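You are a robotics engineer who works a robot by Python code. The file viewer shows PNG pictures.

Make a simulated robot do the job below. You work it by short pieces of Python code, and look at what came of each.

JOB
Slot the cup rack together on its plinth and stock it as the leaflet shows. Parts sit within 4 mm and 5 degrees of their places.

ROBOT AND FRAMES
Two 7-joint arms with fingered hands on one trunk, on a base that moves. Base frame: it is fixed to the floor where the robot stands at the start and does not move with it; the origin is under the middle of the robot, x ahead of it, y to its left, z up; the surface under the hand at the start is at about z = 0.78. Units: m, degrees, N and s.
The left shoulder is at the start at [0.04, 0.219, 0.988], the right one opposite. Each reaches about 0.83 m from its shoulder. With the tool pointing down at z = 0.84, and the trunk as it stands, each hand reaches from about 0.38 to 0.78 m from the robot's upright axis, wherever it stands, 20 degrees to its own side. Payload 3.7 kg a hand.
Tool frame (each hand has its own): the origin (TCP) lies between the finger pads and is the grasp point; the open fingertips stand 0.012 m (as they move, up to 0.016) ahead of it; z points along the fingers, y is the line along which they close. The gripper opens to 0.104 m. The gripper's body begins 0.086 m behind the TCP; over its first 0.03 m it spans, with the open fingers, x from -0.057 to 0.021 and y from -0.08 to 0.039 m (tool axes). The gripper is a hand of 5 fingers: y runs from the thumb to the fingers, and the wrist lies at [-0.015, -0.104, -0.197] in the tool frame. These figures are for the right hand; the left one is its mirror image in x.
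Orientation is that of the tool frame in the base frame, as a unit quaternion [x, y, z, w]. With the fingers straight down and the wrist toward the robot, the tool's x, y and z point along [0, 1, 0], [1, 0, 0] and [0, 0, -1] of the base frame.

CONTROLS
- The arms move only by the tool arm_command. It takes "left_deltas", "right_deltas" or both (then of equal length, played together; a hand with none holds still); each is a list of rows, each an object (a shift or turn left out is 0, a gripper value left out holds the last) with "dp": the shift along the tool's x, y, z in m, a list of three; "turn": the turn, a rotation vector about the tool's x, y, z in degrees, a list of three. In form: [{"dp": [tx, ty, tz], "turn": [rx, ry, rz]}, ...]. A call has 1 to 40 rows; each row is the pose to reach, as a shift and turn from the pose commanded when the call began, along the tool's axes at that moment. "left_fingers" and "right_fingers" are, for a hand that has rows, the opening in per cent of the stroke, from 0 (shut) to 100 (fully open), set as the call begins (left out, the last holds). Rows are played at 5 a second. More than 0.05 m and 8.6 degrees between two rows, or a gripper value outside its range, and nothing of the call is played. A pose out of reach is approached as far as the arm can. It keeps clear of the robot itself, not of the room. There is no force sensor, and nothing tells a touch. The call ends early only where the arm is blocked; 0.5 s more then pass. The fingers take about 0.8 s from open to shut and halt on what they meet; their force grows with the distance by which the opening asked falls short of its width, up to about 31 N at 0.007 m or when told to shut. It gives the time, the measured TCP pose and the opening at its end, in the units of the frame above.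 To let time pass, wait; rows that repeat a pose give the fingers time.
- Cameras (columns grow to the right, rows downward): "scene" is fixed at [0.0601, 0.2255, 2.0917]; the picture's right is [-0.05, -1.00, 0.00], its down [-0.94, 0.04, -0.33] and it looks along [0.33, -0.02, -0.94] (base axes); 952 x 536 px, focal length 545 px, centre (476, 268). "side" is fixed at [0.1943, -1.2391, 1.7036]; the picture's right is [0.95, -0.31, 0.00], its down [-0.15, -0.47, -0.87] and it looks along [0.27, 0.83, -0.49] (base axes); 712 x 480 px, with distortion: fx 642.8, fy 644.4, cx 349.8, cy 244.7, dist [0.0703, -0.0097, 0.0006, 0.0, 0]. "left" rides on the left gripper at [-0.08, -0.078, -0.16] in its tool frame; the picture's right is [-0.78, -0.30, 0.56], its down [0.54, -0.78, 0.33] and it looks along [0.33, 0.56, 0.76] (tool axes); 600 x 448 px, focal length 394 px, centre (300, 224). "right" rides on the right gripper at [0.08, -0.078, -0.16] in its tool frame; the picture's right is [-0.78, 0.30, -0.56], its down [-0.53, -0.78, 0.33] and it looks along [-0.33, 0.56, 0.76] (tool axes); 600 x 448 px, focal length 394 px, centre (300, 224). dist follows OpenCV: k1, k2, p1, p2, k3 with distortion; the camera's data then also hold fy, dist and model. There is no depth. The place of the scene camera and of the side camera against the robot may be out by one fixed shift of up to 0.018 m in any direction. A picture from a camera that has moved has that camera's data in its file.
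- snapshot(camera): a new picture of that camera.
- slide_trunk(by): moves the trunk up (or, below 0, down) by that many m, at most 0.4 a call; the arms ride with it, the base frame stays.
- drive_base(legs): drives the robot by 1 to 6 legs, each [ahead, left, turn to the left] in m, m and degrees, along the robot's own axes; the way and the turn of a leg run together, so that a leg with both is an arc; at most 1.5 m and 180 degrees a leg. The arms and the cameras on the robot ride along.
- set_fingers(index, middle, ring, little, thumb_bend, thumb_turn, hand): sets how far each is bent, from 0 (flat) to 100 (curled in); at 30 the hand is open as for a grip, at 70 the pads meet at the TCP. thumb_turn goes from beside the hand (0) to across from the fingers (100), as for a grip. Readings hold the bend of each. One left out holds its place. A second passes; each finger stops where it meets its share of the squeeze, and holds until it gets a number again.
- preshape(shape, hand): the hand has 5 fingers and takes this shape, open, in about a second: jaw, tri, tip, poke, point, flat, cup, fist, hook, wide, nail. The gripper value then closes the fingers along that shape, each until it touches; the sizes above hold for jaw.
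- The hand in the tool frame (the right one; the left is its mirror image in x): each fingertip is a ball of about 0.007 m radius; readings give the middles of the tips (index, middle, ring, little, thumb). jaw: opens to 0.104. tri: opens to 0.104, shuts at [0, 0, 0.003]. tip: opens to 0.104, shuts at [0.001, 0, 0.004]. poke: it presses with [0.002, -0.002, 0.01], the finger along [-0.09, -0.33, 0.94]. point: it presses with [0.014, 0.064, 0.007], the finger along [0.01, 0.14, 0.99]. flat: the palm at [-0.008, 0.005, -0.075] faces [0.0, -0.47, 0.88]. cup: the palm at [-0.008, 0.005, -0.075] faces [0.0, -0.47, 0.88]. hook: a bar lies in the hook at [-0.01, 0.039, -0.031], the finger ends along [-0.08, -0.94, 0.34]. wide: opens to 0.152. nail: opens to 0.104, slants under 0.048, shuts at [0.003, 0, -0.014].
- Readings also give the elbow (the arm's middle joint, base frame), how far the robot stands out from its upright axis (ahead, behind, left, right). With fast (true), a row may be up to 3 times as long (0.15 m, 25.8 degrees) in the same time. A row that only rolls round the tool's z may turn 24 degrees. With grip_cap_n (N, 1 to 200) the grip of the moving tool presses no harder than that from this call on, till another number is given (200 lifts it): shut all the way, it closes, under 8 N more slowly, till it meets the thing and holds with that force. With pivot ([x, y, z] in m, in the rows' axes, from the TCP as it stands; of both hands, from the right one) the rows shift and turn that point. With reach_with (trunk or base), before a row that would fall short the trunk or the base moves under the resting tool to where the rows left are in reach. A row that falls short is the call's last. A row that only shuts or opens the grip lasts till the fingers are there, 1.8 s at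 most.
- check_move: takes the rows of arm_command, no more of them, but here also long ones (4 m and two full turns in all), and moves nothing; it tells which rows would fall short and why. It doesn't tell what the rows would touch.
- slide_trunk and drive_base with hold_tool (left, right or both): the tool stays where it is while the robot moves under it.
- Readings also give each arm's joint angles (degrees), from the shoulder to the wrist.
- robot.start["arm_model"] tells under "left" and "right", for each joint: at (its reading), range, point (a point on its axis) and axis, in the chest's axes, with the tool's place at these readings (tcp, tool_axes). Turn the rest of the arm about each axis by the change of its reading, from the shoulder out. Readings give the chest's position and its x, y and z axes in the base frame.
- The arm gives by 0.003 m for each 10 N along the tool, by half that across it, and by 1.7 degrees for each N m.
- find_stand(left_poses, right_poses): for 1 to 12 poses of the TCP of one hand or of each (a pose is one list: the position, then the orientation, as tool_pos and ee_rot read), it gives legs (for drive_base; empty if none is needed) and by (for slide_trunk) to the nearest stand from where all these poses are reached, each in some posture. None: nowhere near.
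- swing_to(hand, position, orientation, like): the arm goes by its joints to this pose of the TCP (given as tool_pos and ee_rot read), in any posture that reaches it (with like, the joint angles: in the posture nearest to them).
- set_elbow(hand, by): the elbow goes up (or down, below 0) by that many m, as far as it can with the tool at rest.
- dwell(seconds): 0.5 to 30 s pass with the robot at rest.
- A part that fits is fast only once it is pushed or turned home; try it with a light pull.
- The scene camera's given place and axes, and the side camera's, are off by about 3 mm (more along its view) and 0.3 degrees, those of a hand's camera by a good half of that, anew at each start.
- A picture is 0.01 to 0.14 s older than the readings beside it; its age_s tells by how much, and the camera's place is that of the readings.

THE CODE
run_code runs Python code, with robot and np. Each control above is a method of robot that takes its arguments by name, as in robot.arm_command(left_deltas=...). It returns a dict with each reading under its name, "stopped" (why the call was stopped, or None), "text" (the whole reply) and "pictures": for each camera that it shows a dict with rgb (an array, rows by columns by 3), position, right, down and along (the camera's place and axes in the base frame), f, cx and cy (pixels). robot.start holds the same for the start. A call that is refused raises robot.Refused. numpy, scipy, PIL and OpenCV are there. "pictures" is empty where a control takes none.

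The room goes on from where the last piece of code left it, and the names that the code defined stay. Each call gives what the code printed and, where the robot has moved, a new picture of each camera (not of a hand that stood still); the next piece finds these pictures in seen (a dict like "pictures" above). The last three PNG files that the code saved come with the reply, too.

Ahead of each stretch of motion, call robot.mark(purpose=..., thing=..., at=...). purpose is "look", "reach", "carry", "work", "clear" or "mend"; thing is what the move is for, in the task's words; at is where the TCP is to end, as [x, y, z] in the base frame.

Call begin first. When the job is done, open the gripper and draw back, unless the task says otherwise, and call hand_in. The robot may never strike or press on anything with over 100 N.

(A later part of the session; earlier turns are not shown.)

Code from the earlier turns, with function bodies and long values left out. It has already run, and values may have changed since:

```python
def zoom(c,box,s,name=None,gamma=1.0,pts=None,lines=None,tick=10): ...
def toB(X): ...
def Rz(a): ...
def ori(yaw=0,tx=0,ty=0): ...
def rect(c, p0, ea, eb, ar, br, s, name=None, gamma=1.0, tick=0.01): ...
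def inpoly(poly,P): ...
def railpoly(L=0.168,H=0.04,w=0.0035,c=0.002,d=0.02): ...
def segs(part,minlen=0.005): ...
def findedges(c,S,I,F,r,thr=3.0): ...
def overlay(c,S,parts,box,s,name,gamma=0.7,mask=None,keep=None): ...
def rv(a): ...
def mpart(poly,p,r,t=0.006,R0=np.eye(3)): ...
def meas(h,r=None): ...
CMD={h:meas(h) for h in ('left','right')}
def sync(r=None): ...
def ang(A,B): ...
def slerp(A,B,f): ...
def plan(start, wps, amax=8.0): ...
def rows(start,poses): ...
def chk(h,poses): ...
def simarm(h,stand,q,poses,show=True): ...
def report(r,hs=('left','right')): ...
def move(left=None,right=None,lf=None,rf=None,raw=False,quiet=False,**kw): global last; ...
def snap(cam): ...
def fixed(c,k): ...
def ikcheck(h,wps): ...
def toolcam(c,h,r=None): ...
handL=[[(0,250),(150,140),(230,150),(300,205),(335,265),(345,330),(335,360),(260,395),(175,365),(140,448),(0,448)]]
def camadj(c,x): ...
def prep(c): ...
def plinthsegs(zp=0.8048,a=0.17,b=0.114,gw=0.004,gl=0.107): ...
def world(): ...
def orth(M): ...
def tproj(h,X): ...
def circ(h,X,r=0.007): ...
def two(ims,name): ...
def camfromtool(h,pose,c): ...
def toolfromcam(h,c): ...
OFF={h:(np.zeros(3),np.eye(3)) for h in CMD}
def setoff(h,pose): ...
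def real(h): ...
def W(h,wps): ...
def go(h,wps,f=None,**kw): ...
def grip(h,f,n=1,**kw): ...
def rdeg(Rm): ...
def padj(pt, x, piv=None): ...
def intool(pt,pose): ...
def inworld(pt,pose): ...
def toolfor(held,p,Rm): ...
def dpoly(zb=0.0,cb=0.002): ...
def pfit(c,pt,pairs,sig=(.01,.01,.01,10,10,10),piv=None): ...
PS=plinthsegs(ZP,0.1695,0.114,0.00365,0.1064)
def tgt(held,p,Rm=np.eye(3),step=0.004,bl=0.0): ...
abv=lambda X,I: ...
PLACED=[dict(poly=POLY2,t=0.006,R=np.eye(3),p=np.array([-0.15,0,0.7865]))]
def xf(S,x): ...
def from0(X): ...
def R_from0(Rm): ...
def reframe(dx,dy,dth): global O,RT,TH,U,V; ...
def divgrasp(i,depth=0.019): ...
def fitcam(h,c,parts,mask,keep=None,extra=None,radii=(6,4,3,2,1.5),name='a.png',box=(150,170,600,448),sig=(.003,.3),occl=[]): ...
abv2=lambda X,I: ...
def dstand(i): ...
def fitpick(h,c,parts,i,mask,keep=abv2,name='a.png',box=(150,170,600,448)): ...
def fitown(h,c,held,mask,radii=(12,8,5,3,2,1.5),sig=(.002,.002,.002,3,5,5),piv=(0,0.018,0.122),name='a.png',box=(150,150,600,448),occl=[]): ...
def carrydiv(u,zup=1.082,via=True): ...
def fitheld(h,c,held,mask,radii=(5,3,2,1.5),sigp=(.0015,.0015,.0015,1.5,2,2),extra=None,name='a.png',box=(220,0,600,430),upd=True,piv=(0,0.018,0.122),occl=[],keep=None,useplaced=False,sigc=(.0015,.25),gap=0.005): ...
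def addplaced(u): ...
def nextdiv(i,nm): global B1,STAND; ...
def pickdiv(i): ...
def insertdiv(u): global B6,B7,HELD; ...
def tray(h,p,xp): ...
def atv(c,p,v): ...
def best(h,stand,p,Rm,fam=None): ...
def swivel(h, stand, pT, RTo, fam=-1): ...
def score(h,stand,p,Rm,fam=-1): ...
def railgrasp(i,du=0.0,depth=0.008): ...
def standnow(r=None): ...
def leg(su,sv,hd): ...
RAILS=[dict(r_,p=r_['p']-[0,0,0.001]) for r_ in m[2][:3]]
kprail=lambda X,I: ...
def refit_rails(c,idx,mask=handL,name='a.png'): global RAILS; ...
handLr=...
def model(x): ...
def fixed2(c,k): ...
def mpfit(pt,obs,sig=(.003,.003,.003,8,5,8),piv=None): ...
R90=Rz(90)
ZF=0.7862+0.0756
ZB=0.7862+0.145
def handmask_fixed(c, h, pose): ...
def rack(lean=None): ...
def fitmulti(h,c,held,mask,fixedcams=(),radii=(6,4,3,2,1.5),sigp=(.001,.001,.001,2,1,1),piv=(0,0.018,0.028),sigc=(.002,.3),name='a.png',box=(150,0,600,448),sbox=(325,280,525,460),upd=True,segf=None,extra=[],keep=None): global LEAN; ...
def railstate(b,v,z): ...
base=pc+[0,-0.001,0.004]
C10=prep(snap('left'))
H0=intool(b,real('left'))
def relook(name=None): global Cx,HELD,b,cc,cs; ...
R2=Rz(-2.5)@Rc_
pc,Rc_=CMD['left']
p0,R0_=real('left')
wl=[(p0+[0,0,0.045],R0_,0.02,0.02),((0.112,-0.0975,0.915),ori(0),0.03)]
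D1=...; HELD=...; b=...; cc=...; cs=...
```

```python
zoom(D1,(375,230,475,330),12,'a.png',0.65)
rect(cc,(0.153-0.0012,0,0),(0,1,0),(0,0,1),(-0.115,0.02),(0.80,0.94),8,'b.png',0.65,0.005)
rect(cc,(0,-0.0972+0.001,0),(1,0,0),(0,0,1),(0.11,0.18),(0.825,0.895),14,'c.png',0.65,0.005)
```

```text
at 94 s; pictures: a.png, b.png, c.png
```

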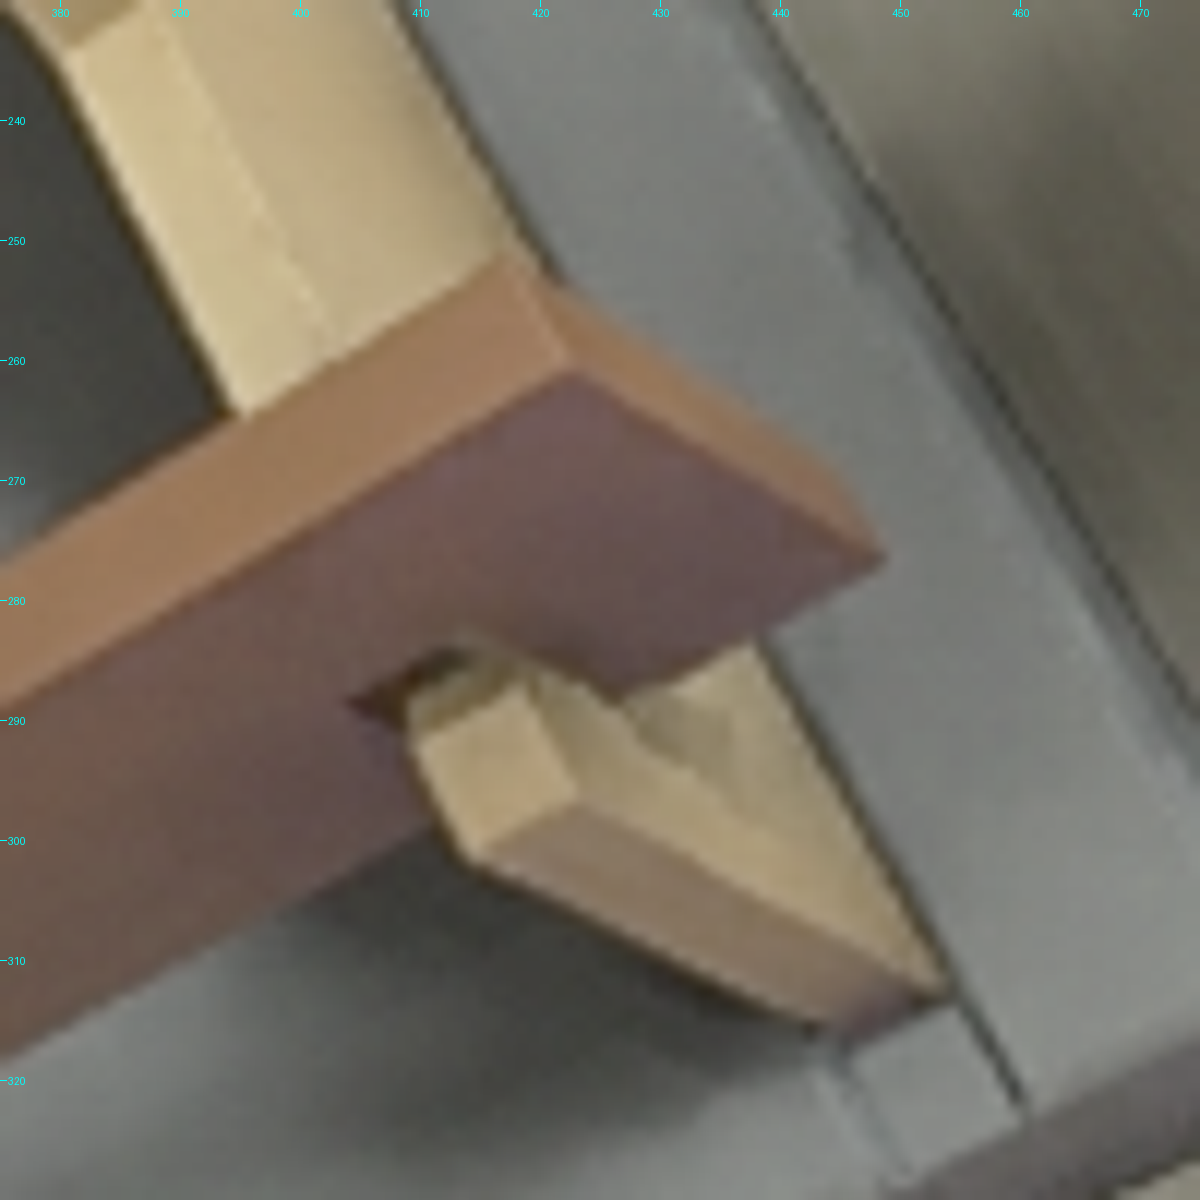

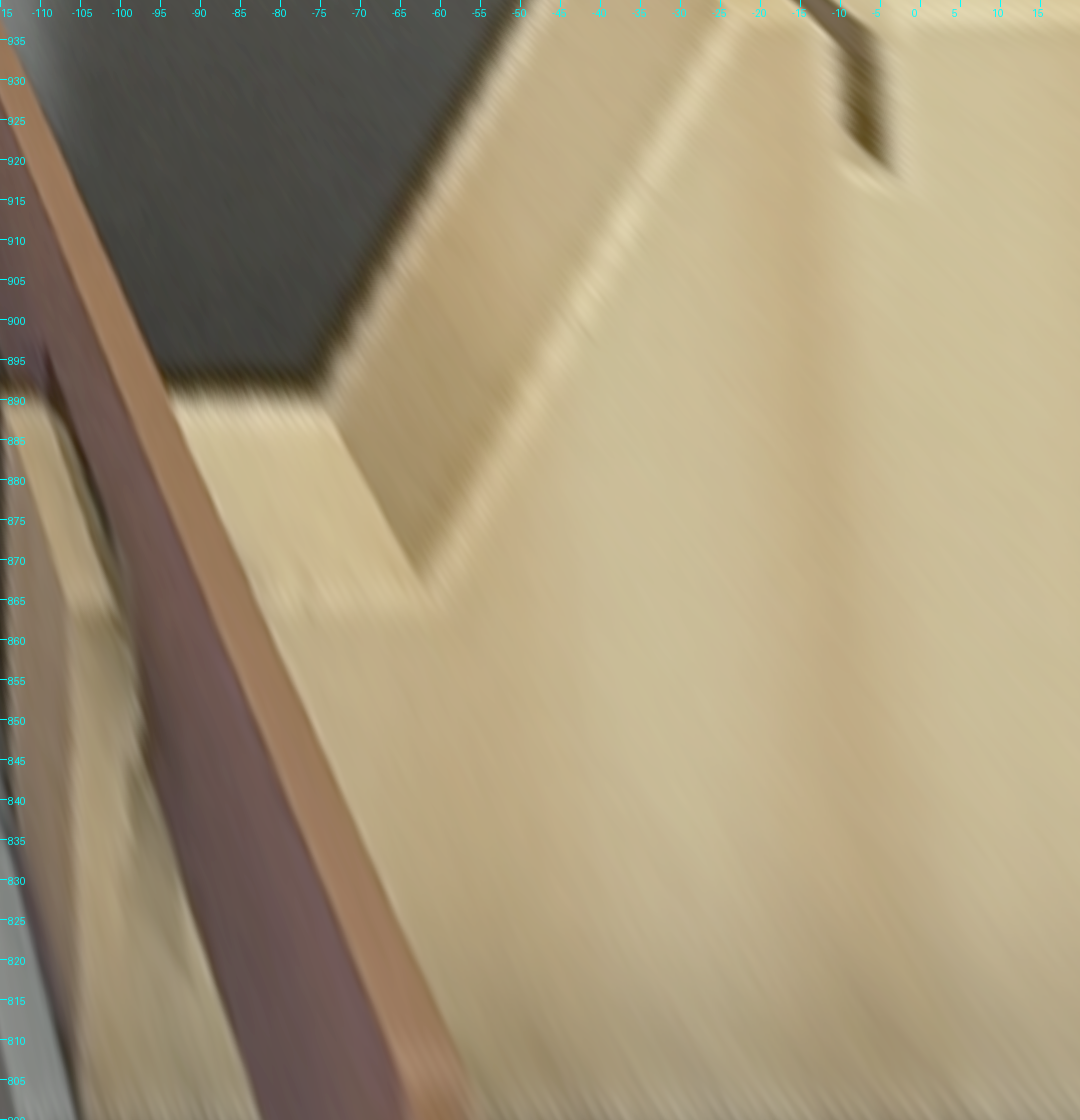

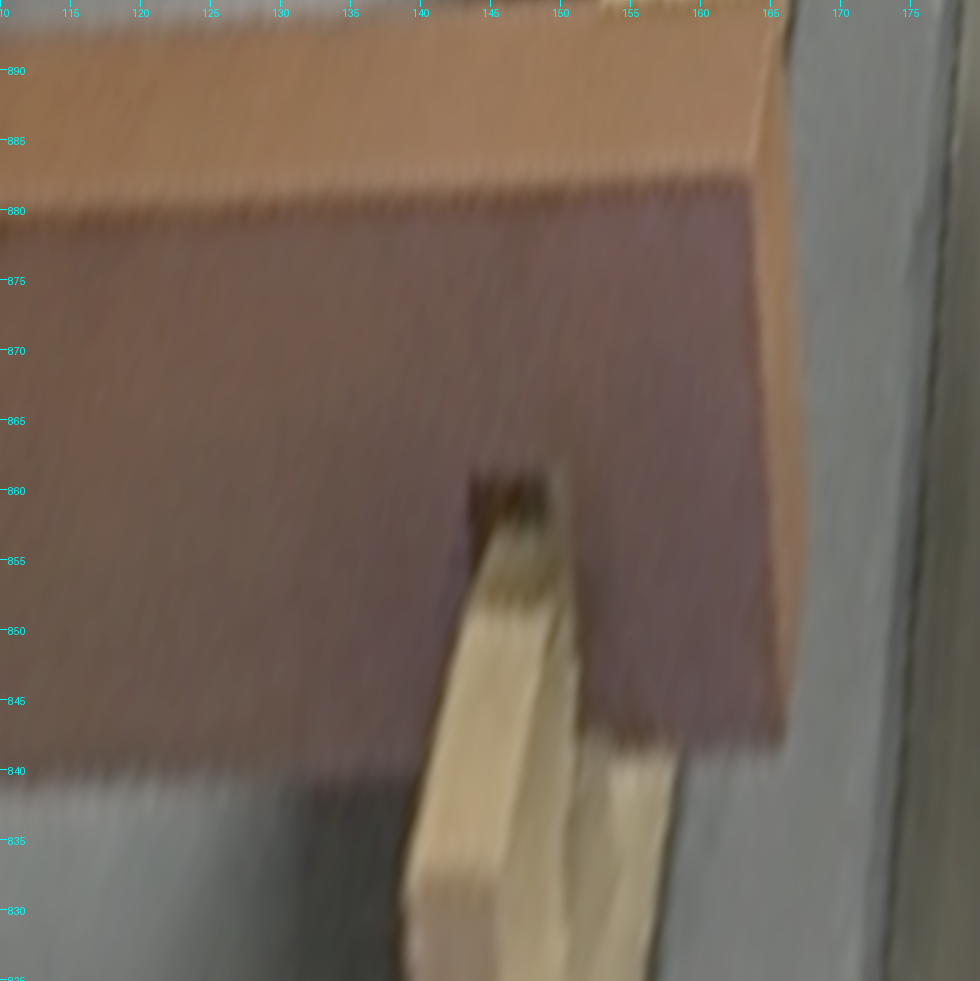

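```python
go('left',[((0.128,-0.0932,0.893),ori(0),0.008),((0.1285,-0.0937,0.887),ori(0),0.003),((0.1295,-0.0950,0.8805),ori(0),0.002)],f=0)
OFF_keep=OFF['left']
def relook(mask=handLr,name=None,dz=0.0):
    global HELD,b,cc,Cx,cs
    Cx=prep(snap('left')); cs=fixed2(snap('scene'),'sc'); OFF['left']=(OFF['left'][0]+[0,0,dz],OFF['left'][1])
    HELD,b,cc=fitmulti('left',Cx,intool(b,real('left')),mask,[(cs,[])],radii=(9,6,4,3,2,1.5),sigp=(.002,.002,.004,2,2,1.5),sigc=(.003,.4),name=name); railstate(b,-0.0942,ZF)
dz=(meas('left')[0]-CMD['left'][0])[2]
relook(name='a.png',dz=dz)
```

```text
rows 10
t 96.6 stopped None
left p [ 0.1273 -0.0956  0.8794] err mm [ 0.6 -0.1  0.4] deg [0.17 0.27 0.21] w 0.0 bend [71.0, 72.0, 99.0, 100.0, 71.0, 100.0] q [ 41.  42. -70. 131.  16. -92.  75.] elb [-0.17 -0.27  1.04]
n,med [(872, 0.23), (347, 0.18)]
slip [ 3.5 -1.2 -2.6] [-4.45 -0.92 -0.45] sd cam [0.2 0.2 0.2] sd rot [0.29 0.35 0.16] lean [-0.43 -0.49 -0.23 -0.15]
off left [2.3 0.3 1.8] [0.3  0.29 0.33]
rail [  2.6  -2.6 -31.5] [-5.66 -4.37 -0.47] notch mouths [(3.0, -2.0, -42.9), (2.1, -3.3, -20.0)]
at 97 s; pictures: scene, left, side, a.png, b.png
```

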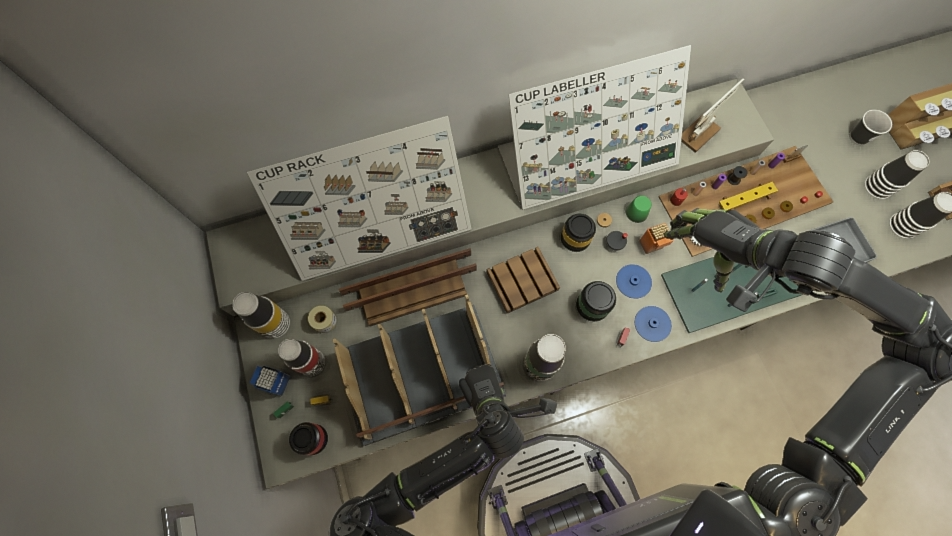

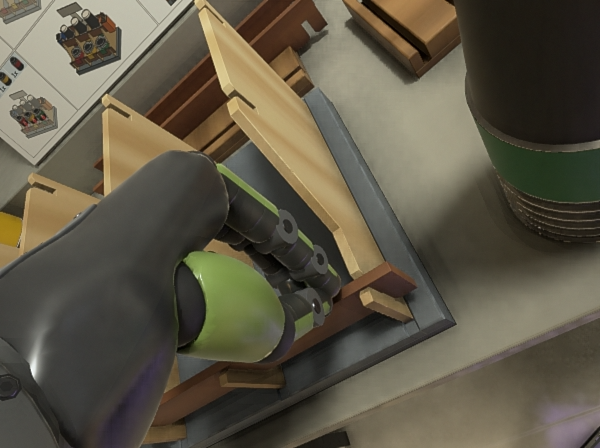

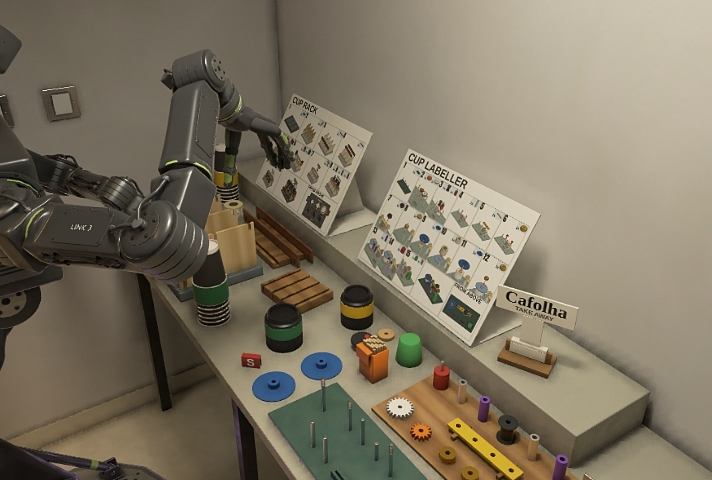

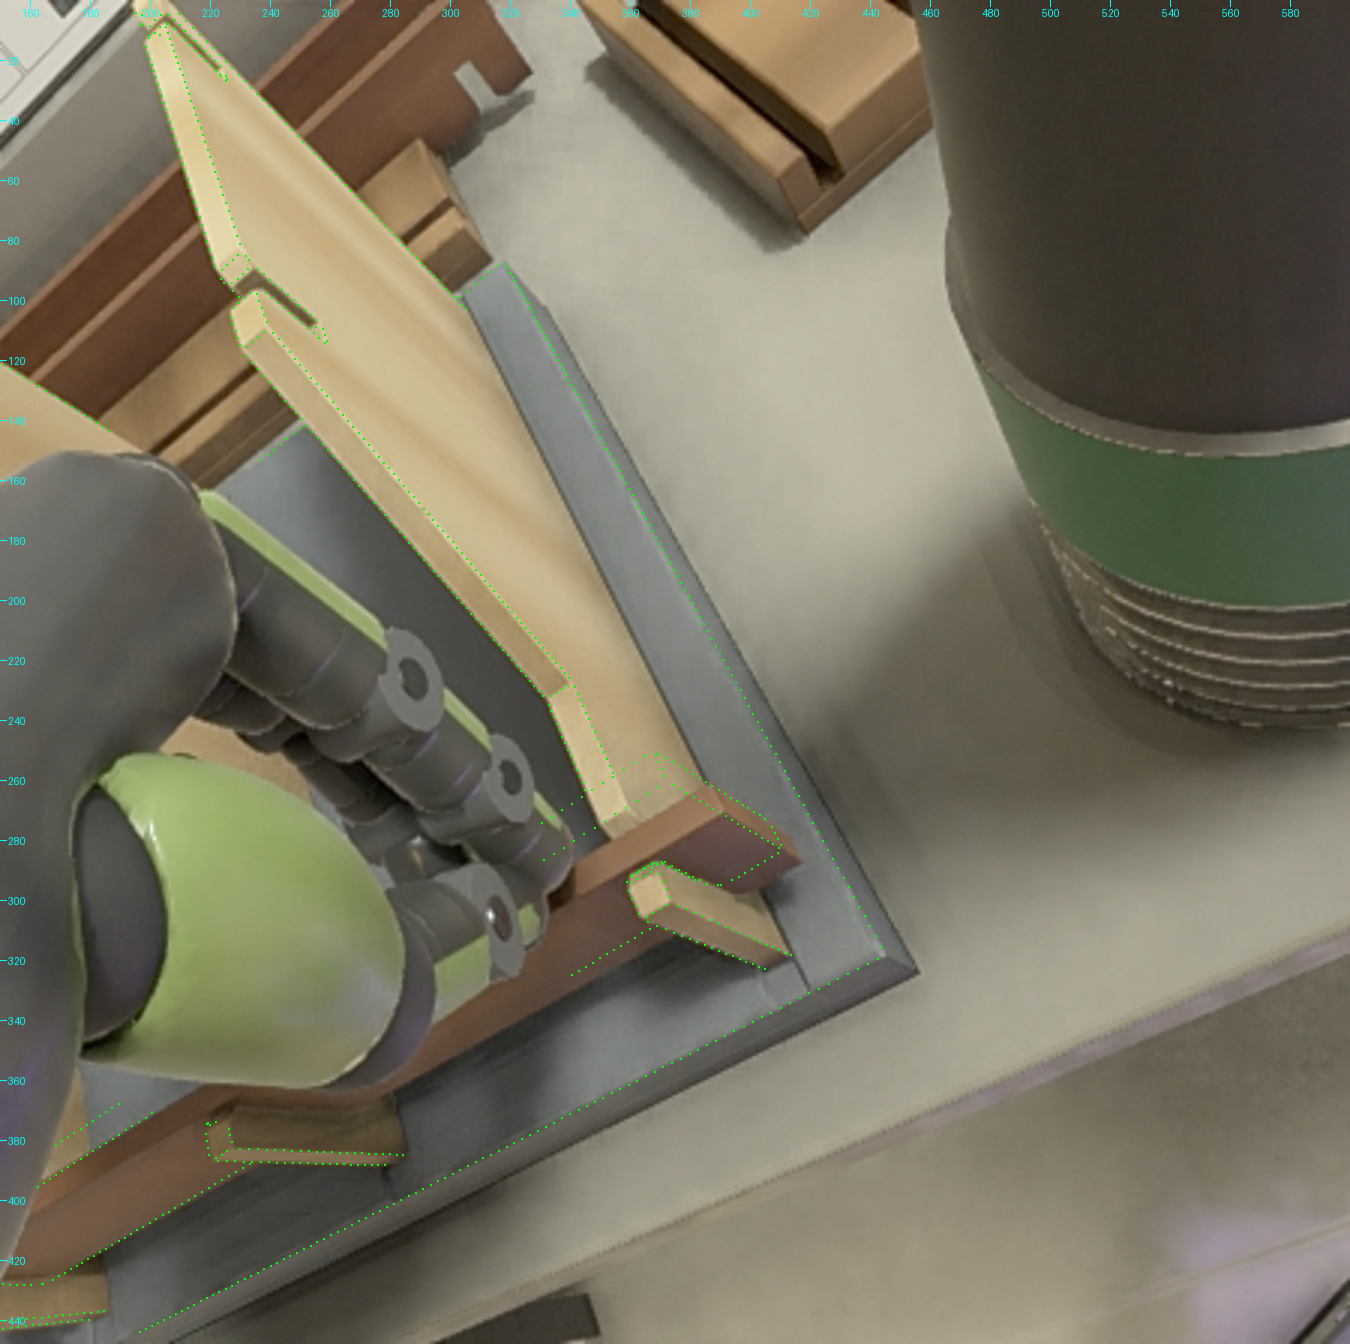

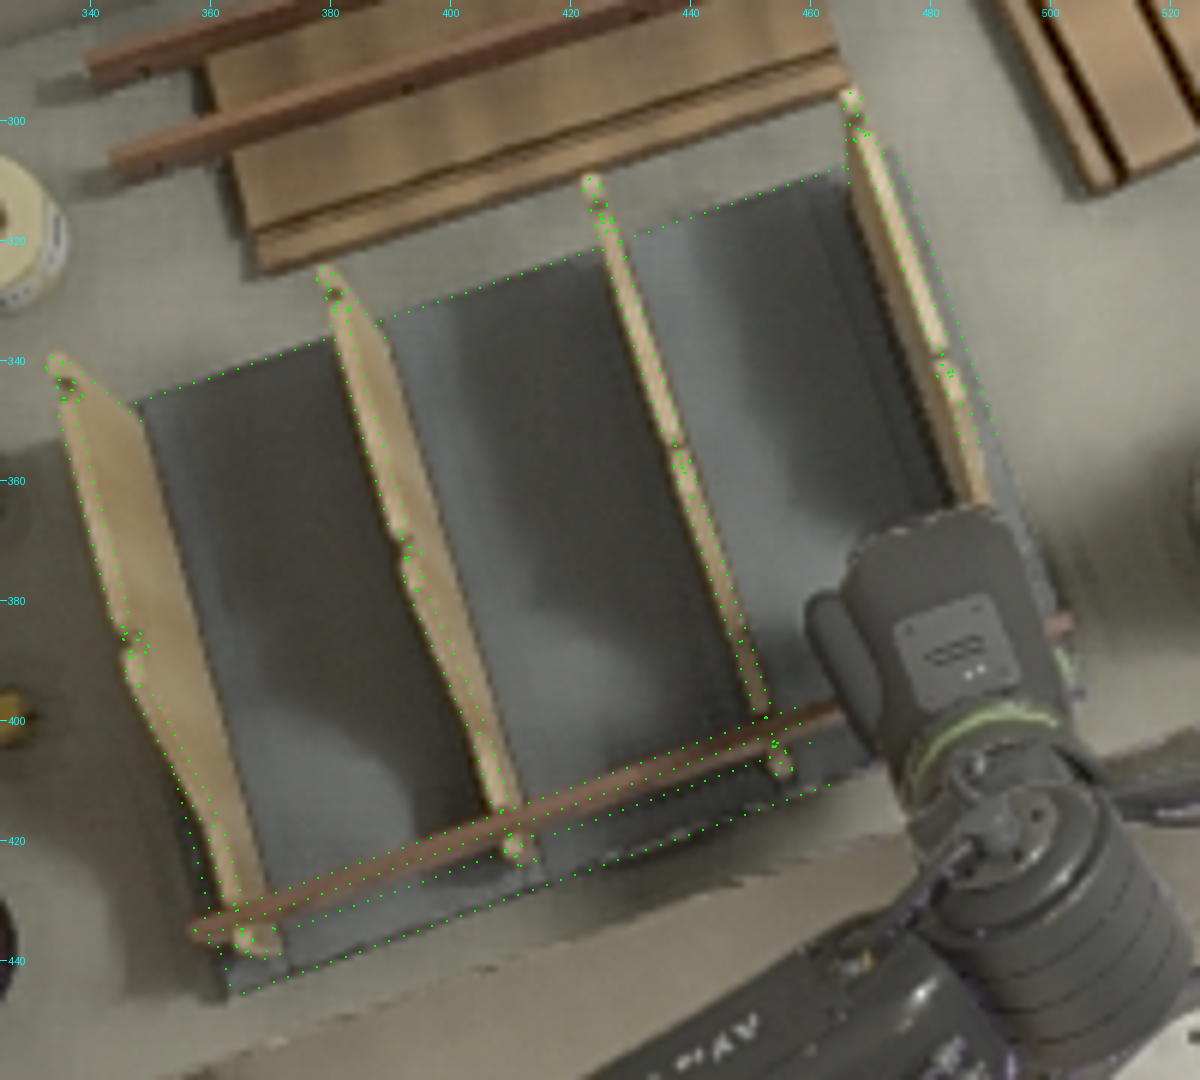

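```python
RPOLY=railpoly(0.1672,0.04,0.0033,0.0015,0.02)
def railhome(v,z): return dict(poly=RPOLY,t=0.006,R=R90.copy(),p=np.array([0,v,z-0.04]))
b=railhome(-0.0942,ZF); HELD,b,cc=fitmulti('left',Cx,intool(b,real('left')),handLr,[(cs,[])],radii=(5,3,2,1.5),sigp=(.001,.001,.002,1,1,.5)); railstate(b,-0.0942,ZF)
```

```text
n,med [(921, 0.18), (350, 0.17)]
slip [-0.7  1.4 -3.7] [0.01 0.   0.13] sd cam [0.2 0.2 0.2] sd rot [0.17 0.25 0.1 ] lean [-0.26 -0.37 -0.09 -0.04]
off left [2.4 0.4 1.7] [0.26 0.36 0.32]
rail [ -0.7   1.4 -43.6] [-0.03  0.07  0.12] notch mouths [(-0.7, 1.1, -43.4), (-0.7, 1.8, -43.8)]
at 97 s; pictures: a.png, b.png
```

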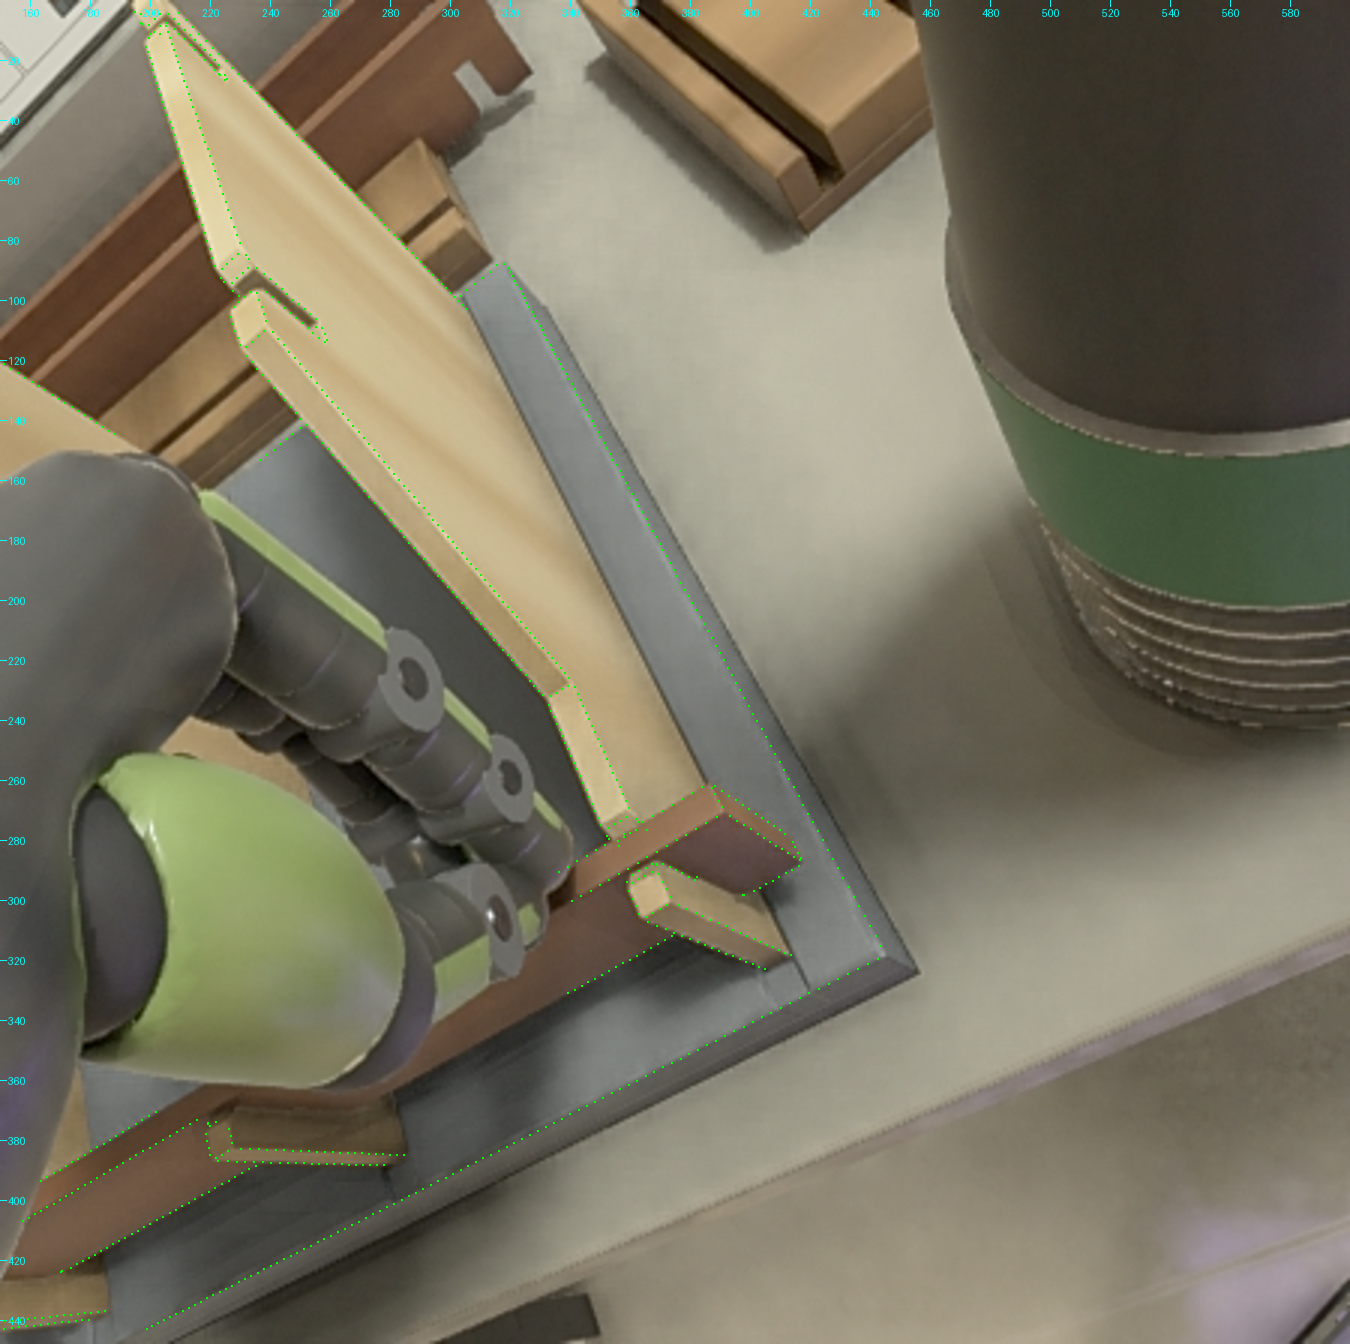

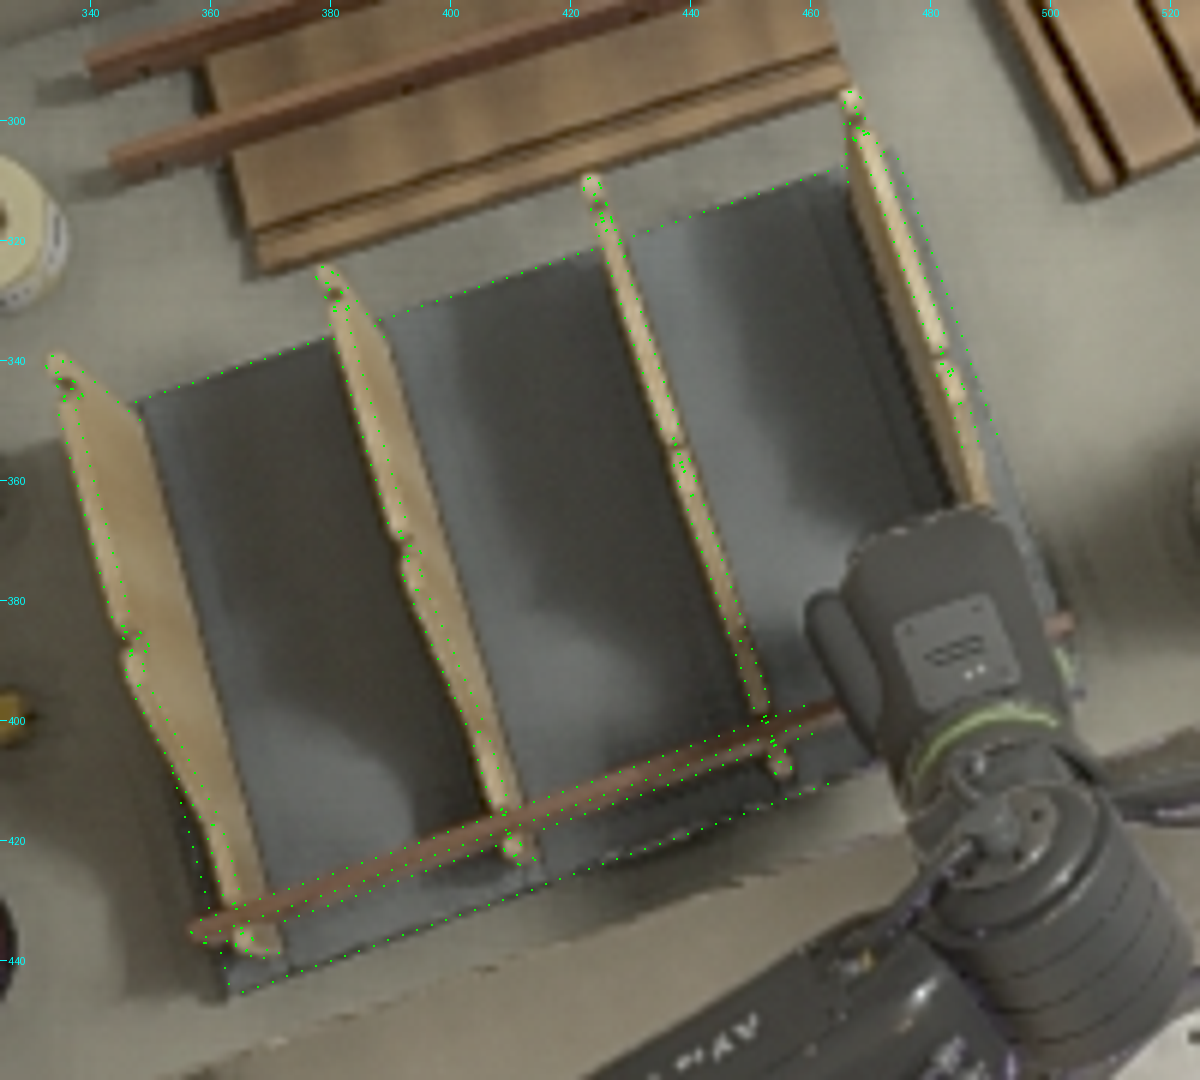

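```python
PLACED.append(railhome(-0.0942,ZF-0.001))
RAILS=[dict(r_,poly=RPOLY,p=r_['p']-[0,0,0.0011]) for r_ in RAILS]
def railgrasp(i,du=0.0,depth=0.009):
    d=RAILS[i]; return d['p']+d['R']@np.array([0,-du,0.04-depth]),d['R']@Rz(-90)@ori(0)
g,Rg=railgrasp(1); p0,R0_=real('left')
robot.mark(purpose='reach',thing='middle rail',at=list(toB(g)))
OFF['left']=(np.array([0.0032,-0.0006,0.0042]),rv([0.29,-0.1,0.1]))
wl=[((p0[0]-0.01,p0[1]+0.005,0.975),ori(0),0.03,0.04),((g[0]+0.01,g[1]-0.01,0.98),Rg,0.04,0.05),(g+[0,0,0.04],Rg,0.03)]
if ikcheck('left',W('left',wl)):
    go('left',wl,f=15); E1=prep(snap('left')); refit_rails(E1,[1,2])
```

```text
left 15 every row is in reach
rows 15
t 100.2 stopped None
left p [0.0363 0.2042 0.8571] err mm [ 0.6 -0.3  1.7] deg [ 0.1   0.   -0.12] w 0.0157 bend [64.0, 64.0, 95.0, 96.0, 64.0, 100.0] q [ 60.  23. -59.  54.  41. -53.  28.] elb [-0.08 -0.18  1.08]
n,med [(492, 0.14)]
[-1.4  1.1  0.8] [-0.7   0.19 -0.49] sd [0.6 0.3 0.3]
off left [ 1.9 -0.8  4.3] [-0.41  0.09 -0.39]
[(array([0.0404, 0.205 , 0.7886]), array([ 0.92, -0.13, -0.57])), (array([0.0409, 0.2468, 0.7893]), array([ 0.92, -0.13, -0.57]))]
at 100 s; pictures: scene, left, side, a.png
```

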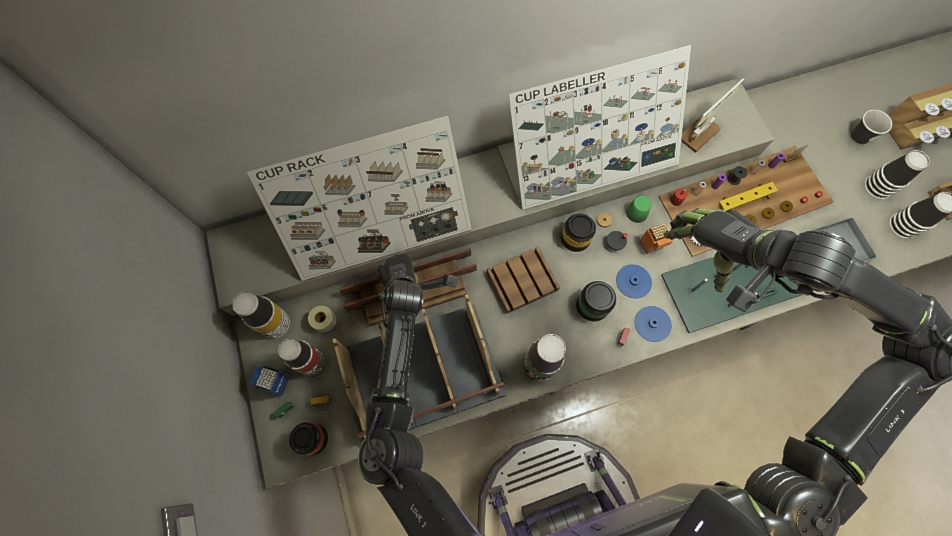

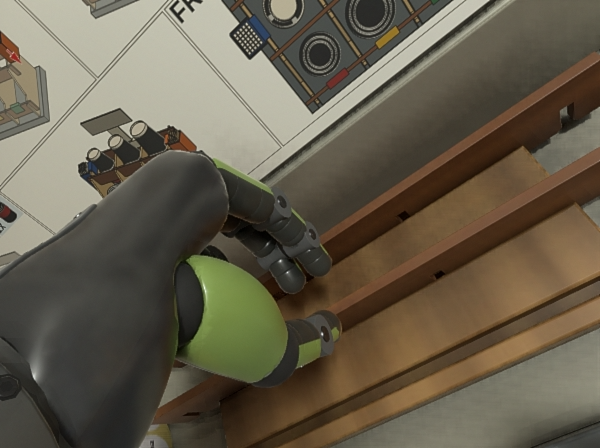

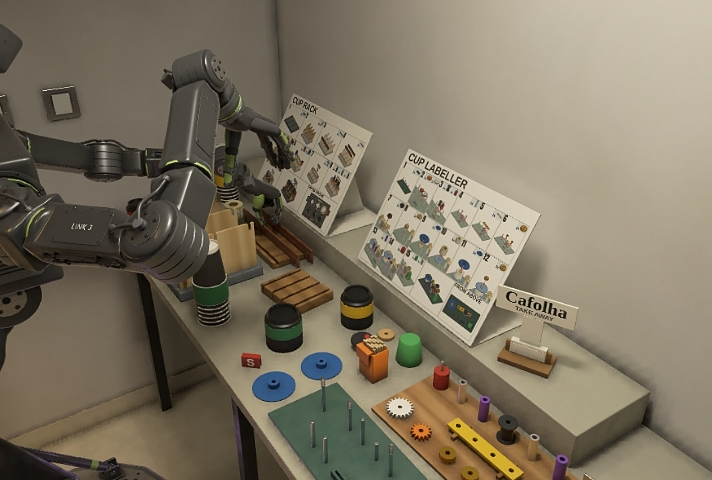

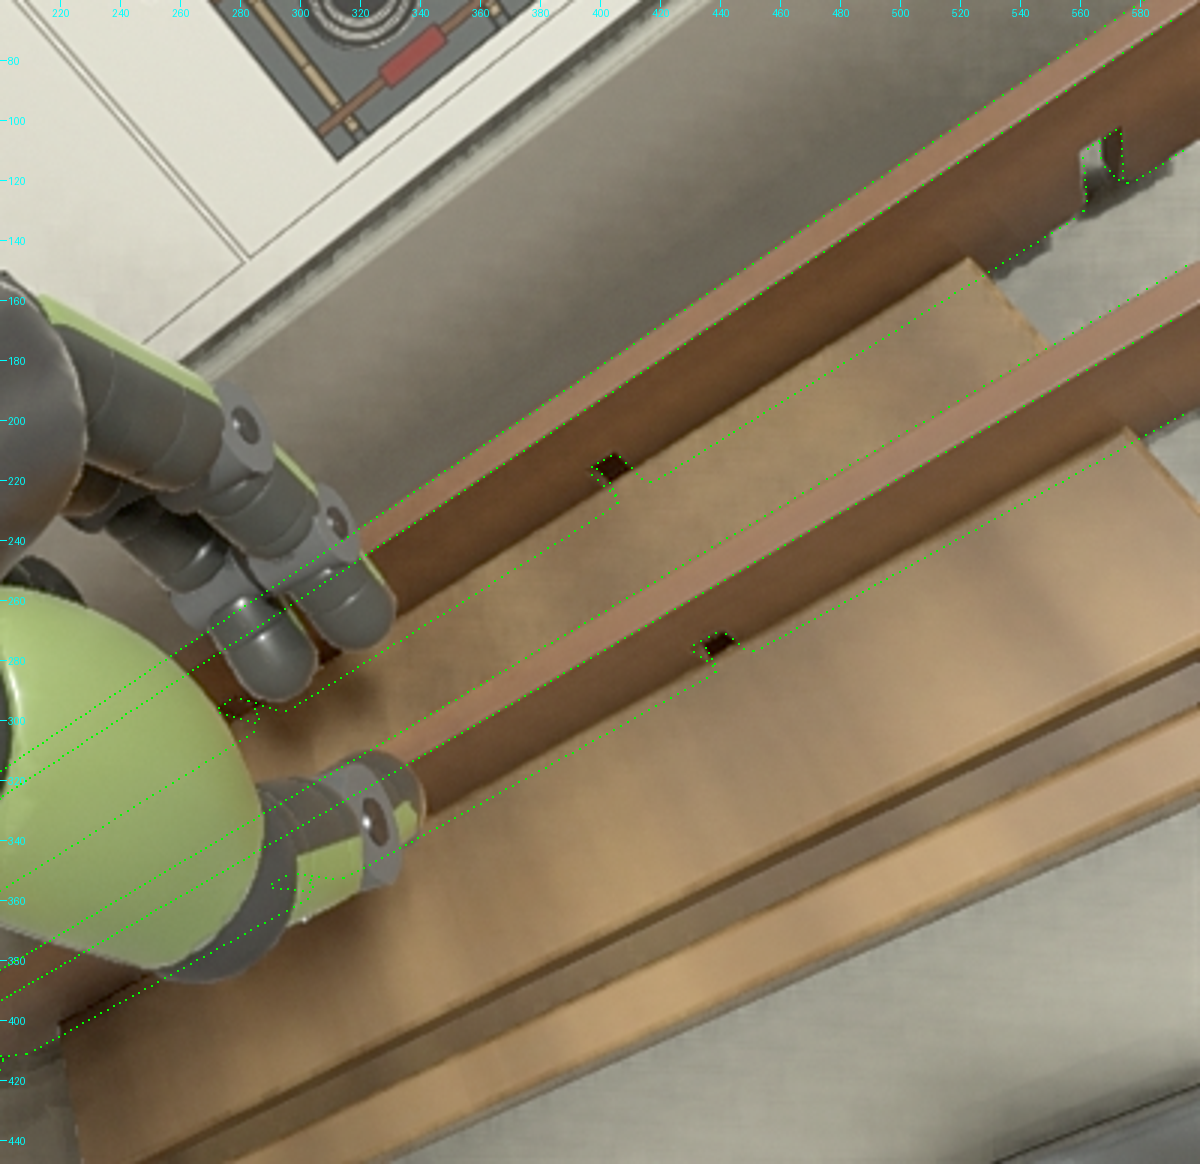

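```python
RAILS=[dict(r_,R=Rz(89.35)) for r_ in RAILS]
g,Rg=railgrasp(1,-0.001)
go('left',[(g+[0,-0.0015,0.025],Rg,0.02,0.005),(g+[0,-0.0015,0],Rg,0.015)],quiet=True)
move(left=[W('left',[(g,Rg)])[0][:2]]*4,lf=0,raw=True)
robot.mark(purpose='work',thing='draw the rail tray off the ledge',at=list(toB(g+[0,-0.022,0])))
go('left',[(g+[0,-0.022,0],Rg,0.006)])
E2=prep(snap('left'))
RAILS=[dict(r_,p=r_['p']+[0,-0.021,0]) for r_ in RAILS]
HELD=fitpick('left',E2,RAILS[1:],0,handLr,kprail,box=(200,20,600,448)); print(HELD['p'],rdeg(ori(0)@HELD['R']@Rz(-90)))
```

```text
rows 4
t 103.1 stopped None
left p [0.0378 0.2055 0.8179] err mm [ 1.6 -0.1  2.5] deg [0.18 0.24 0.21] w 0.0 bend [69.0, 70.0, 97.0, 98.0, 70.0, 100.0] q [ 58.  20. -59.  47.  39. -48.  27.] elb [-0.07 -0.18  1.07]
rows 4
t 104.2 stopped None
left p [0.0378 0.1847 0.8174] err mm [1.7 1.1 2. ] deg [0.43 0.29 0.05] w 0.0 bend [70.0, 70.0, 100.0, 100.0, 70.0, 100.0] q [ 55.  24. -59.  57.  36. -51.  32.] elb [-0.08 -0.19  1.06]
n,med [(417, 0.11)]
[ 0.2 -1.2  4.7] [-0.23  0.35 -0.54] [-0.1  1.6  0.3] [-0.23  1.87  1.02]
[-0.0012  0.0038  0.0356] [-0.03  1.52  1.56]
at 104 s; pictures: scene, left, side, a.png
```

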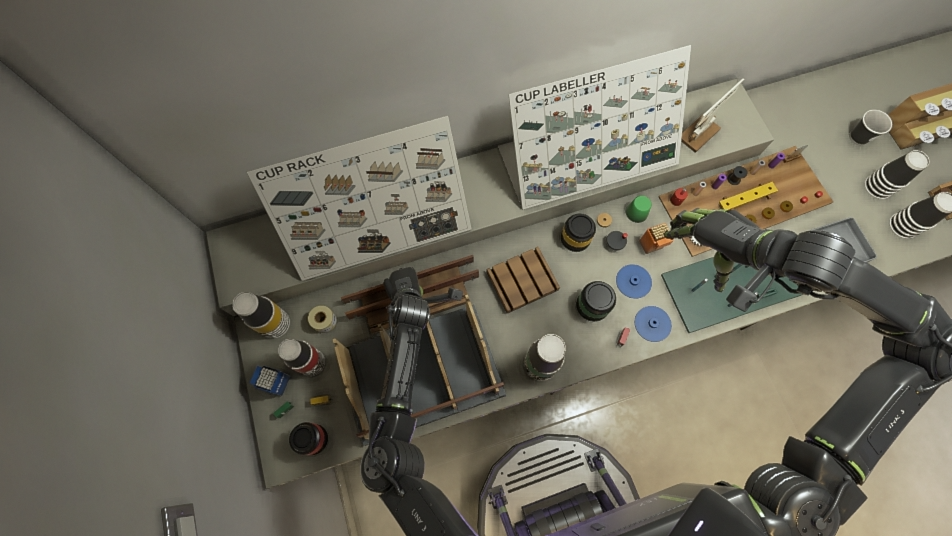

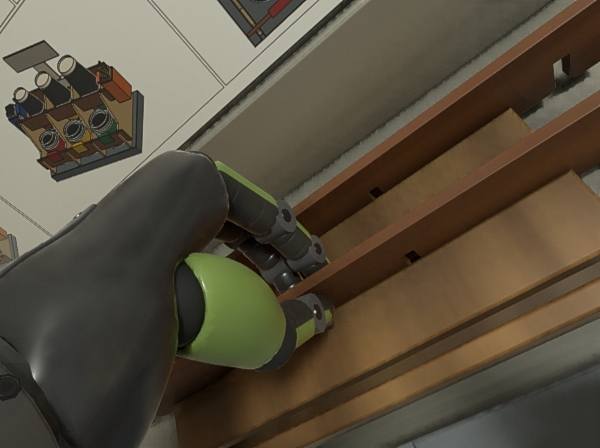

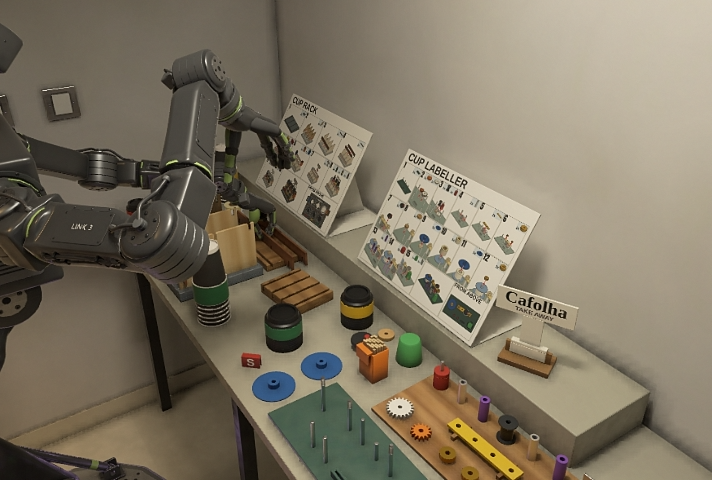

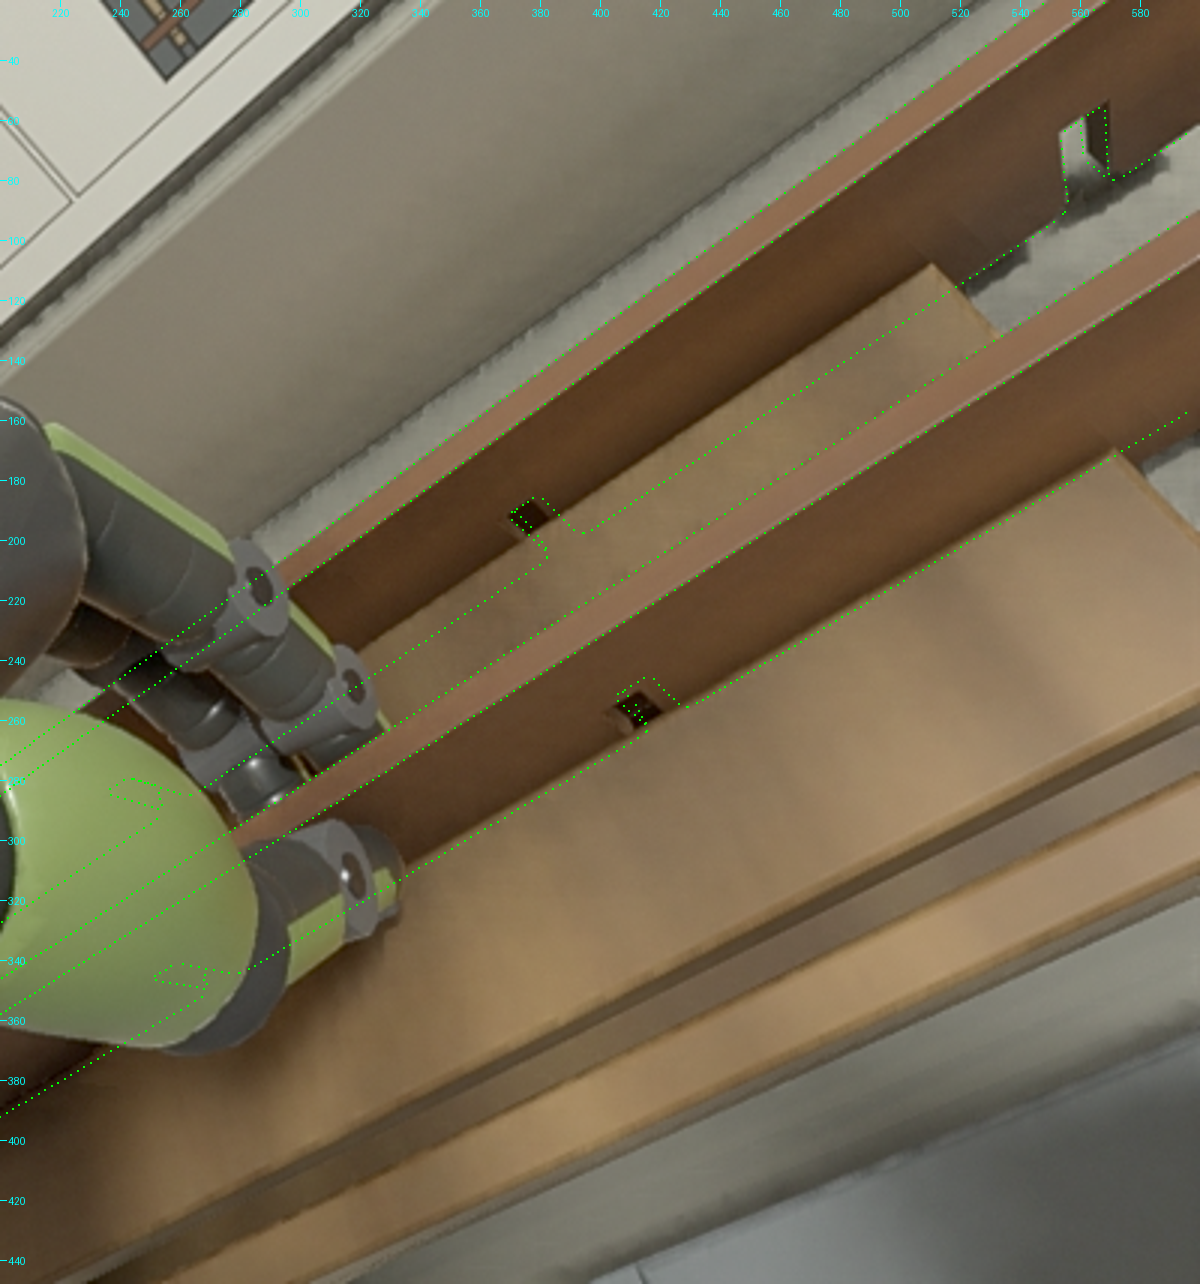

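```python
HELD=dict(poly=RPOLY,t=0.006,p=np.array([-0.001,0.0,0.031]),R=ori(0).T@R90)
HELD=intool(padj(inworld(HELD,real('left')),np.array([0,0,0,-3,0,-1.2]),(0,0,0.028)),real('left'))
robot.mark(purpose='carry',thing='middle rail',at=list(toB(toolfor(HELD,(0,0,ZB-0.04),R90)[0])))
p0,R0_=real('left'); t3=toolfor(HELD,(0,0,ZB+0.018),R90)
wl=[(p0+[0,0,0.025],R0_,0.012,0),(p0+[0,0.002,0.175],R0_,0.04,0.02),(t3[0]+[0,0.02,0.012],t3[1],0.035,0.015),(t3[0],t3[1],0.015)]
if ikcheck('left',W('left',wl)):
    go('left',wl); E3=prep(snap('left')); cs=fixed2(snap('scene'),'sc'); cd=fixed2(snap('side'),'sd')
    OFF['left']=(np.array([0.003,-0.0006,0.003]),rv([0.2,0,0.3]))
    b=inworld(HELD,real('left')); ch=camfromtool('left',real('left'),E3)
    S=np.concatenate([segs(p) for p in [b]+PLACED]+[PS])
    overlay(ch,S,[b]+PLACED,(150,0,600,448),3,'a.png',keep=abv); overlay(cs,S,[b]+PLACED,(325,300,525,460),6,'b.png',keep=abv)
```

```text
left 14 every row is in reach
rows 14
t 107.6 stopped None
left p [-0.0043 -0.002   0.9775] err mm [-0.1 -2.4  1.5] deg [0.18 0.02 0.01] w 0.0 bend [70.0, 70.0, 100.0, 100.0, 70.0, 100.0] q [ 49.  60. -52. 123.  42. -78.  56.] elb [-0.24 -0.3   1.12]
at 108 s; pictures: scene, left, side, a.png, b.png
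```

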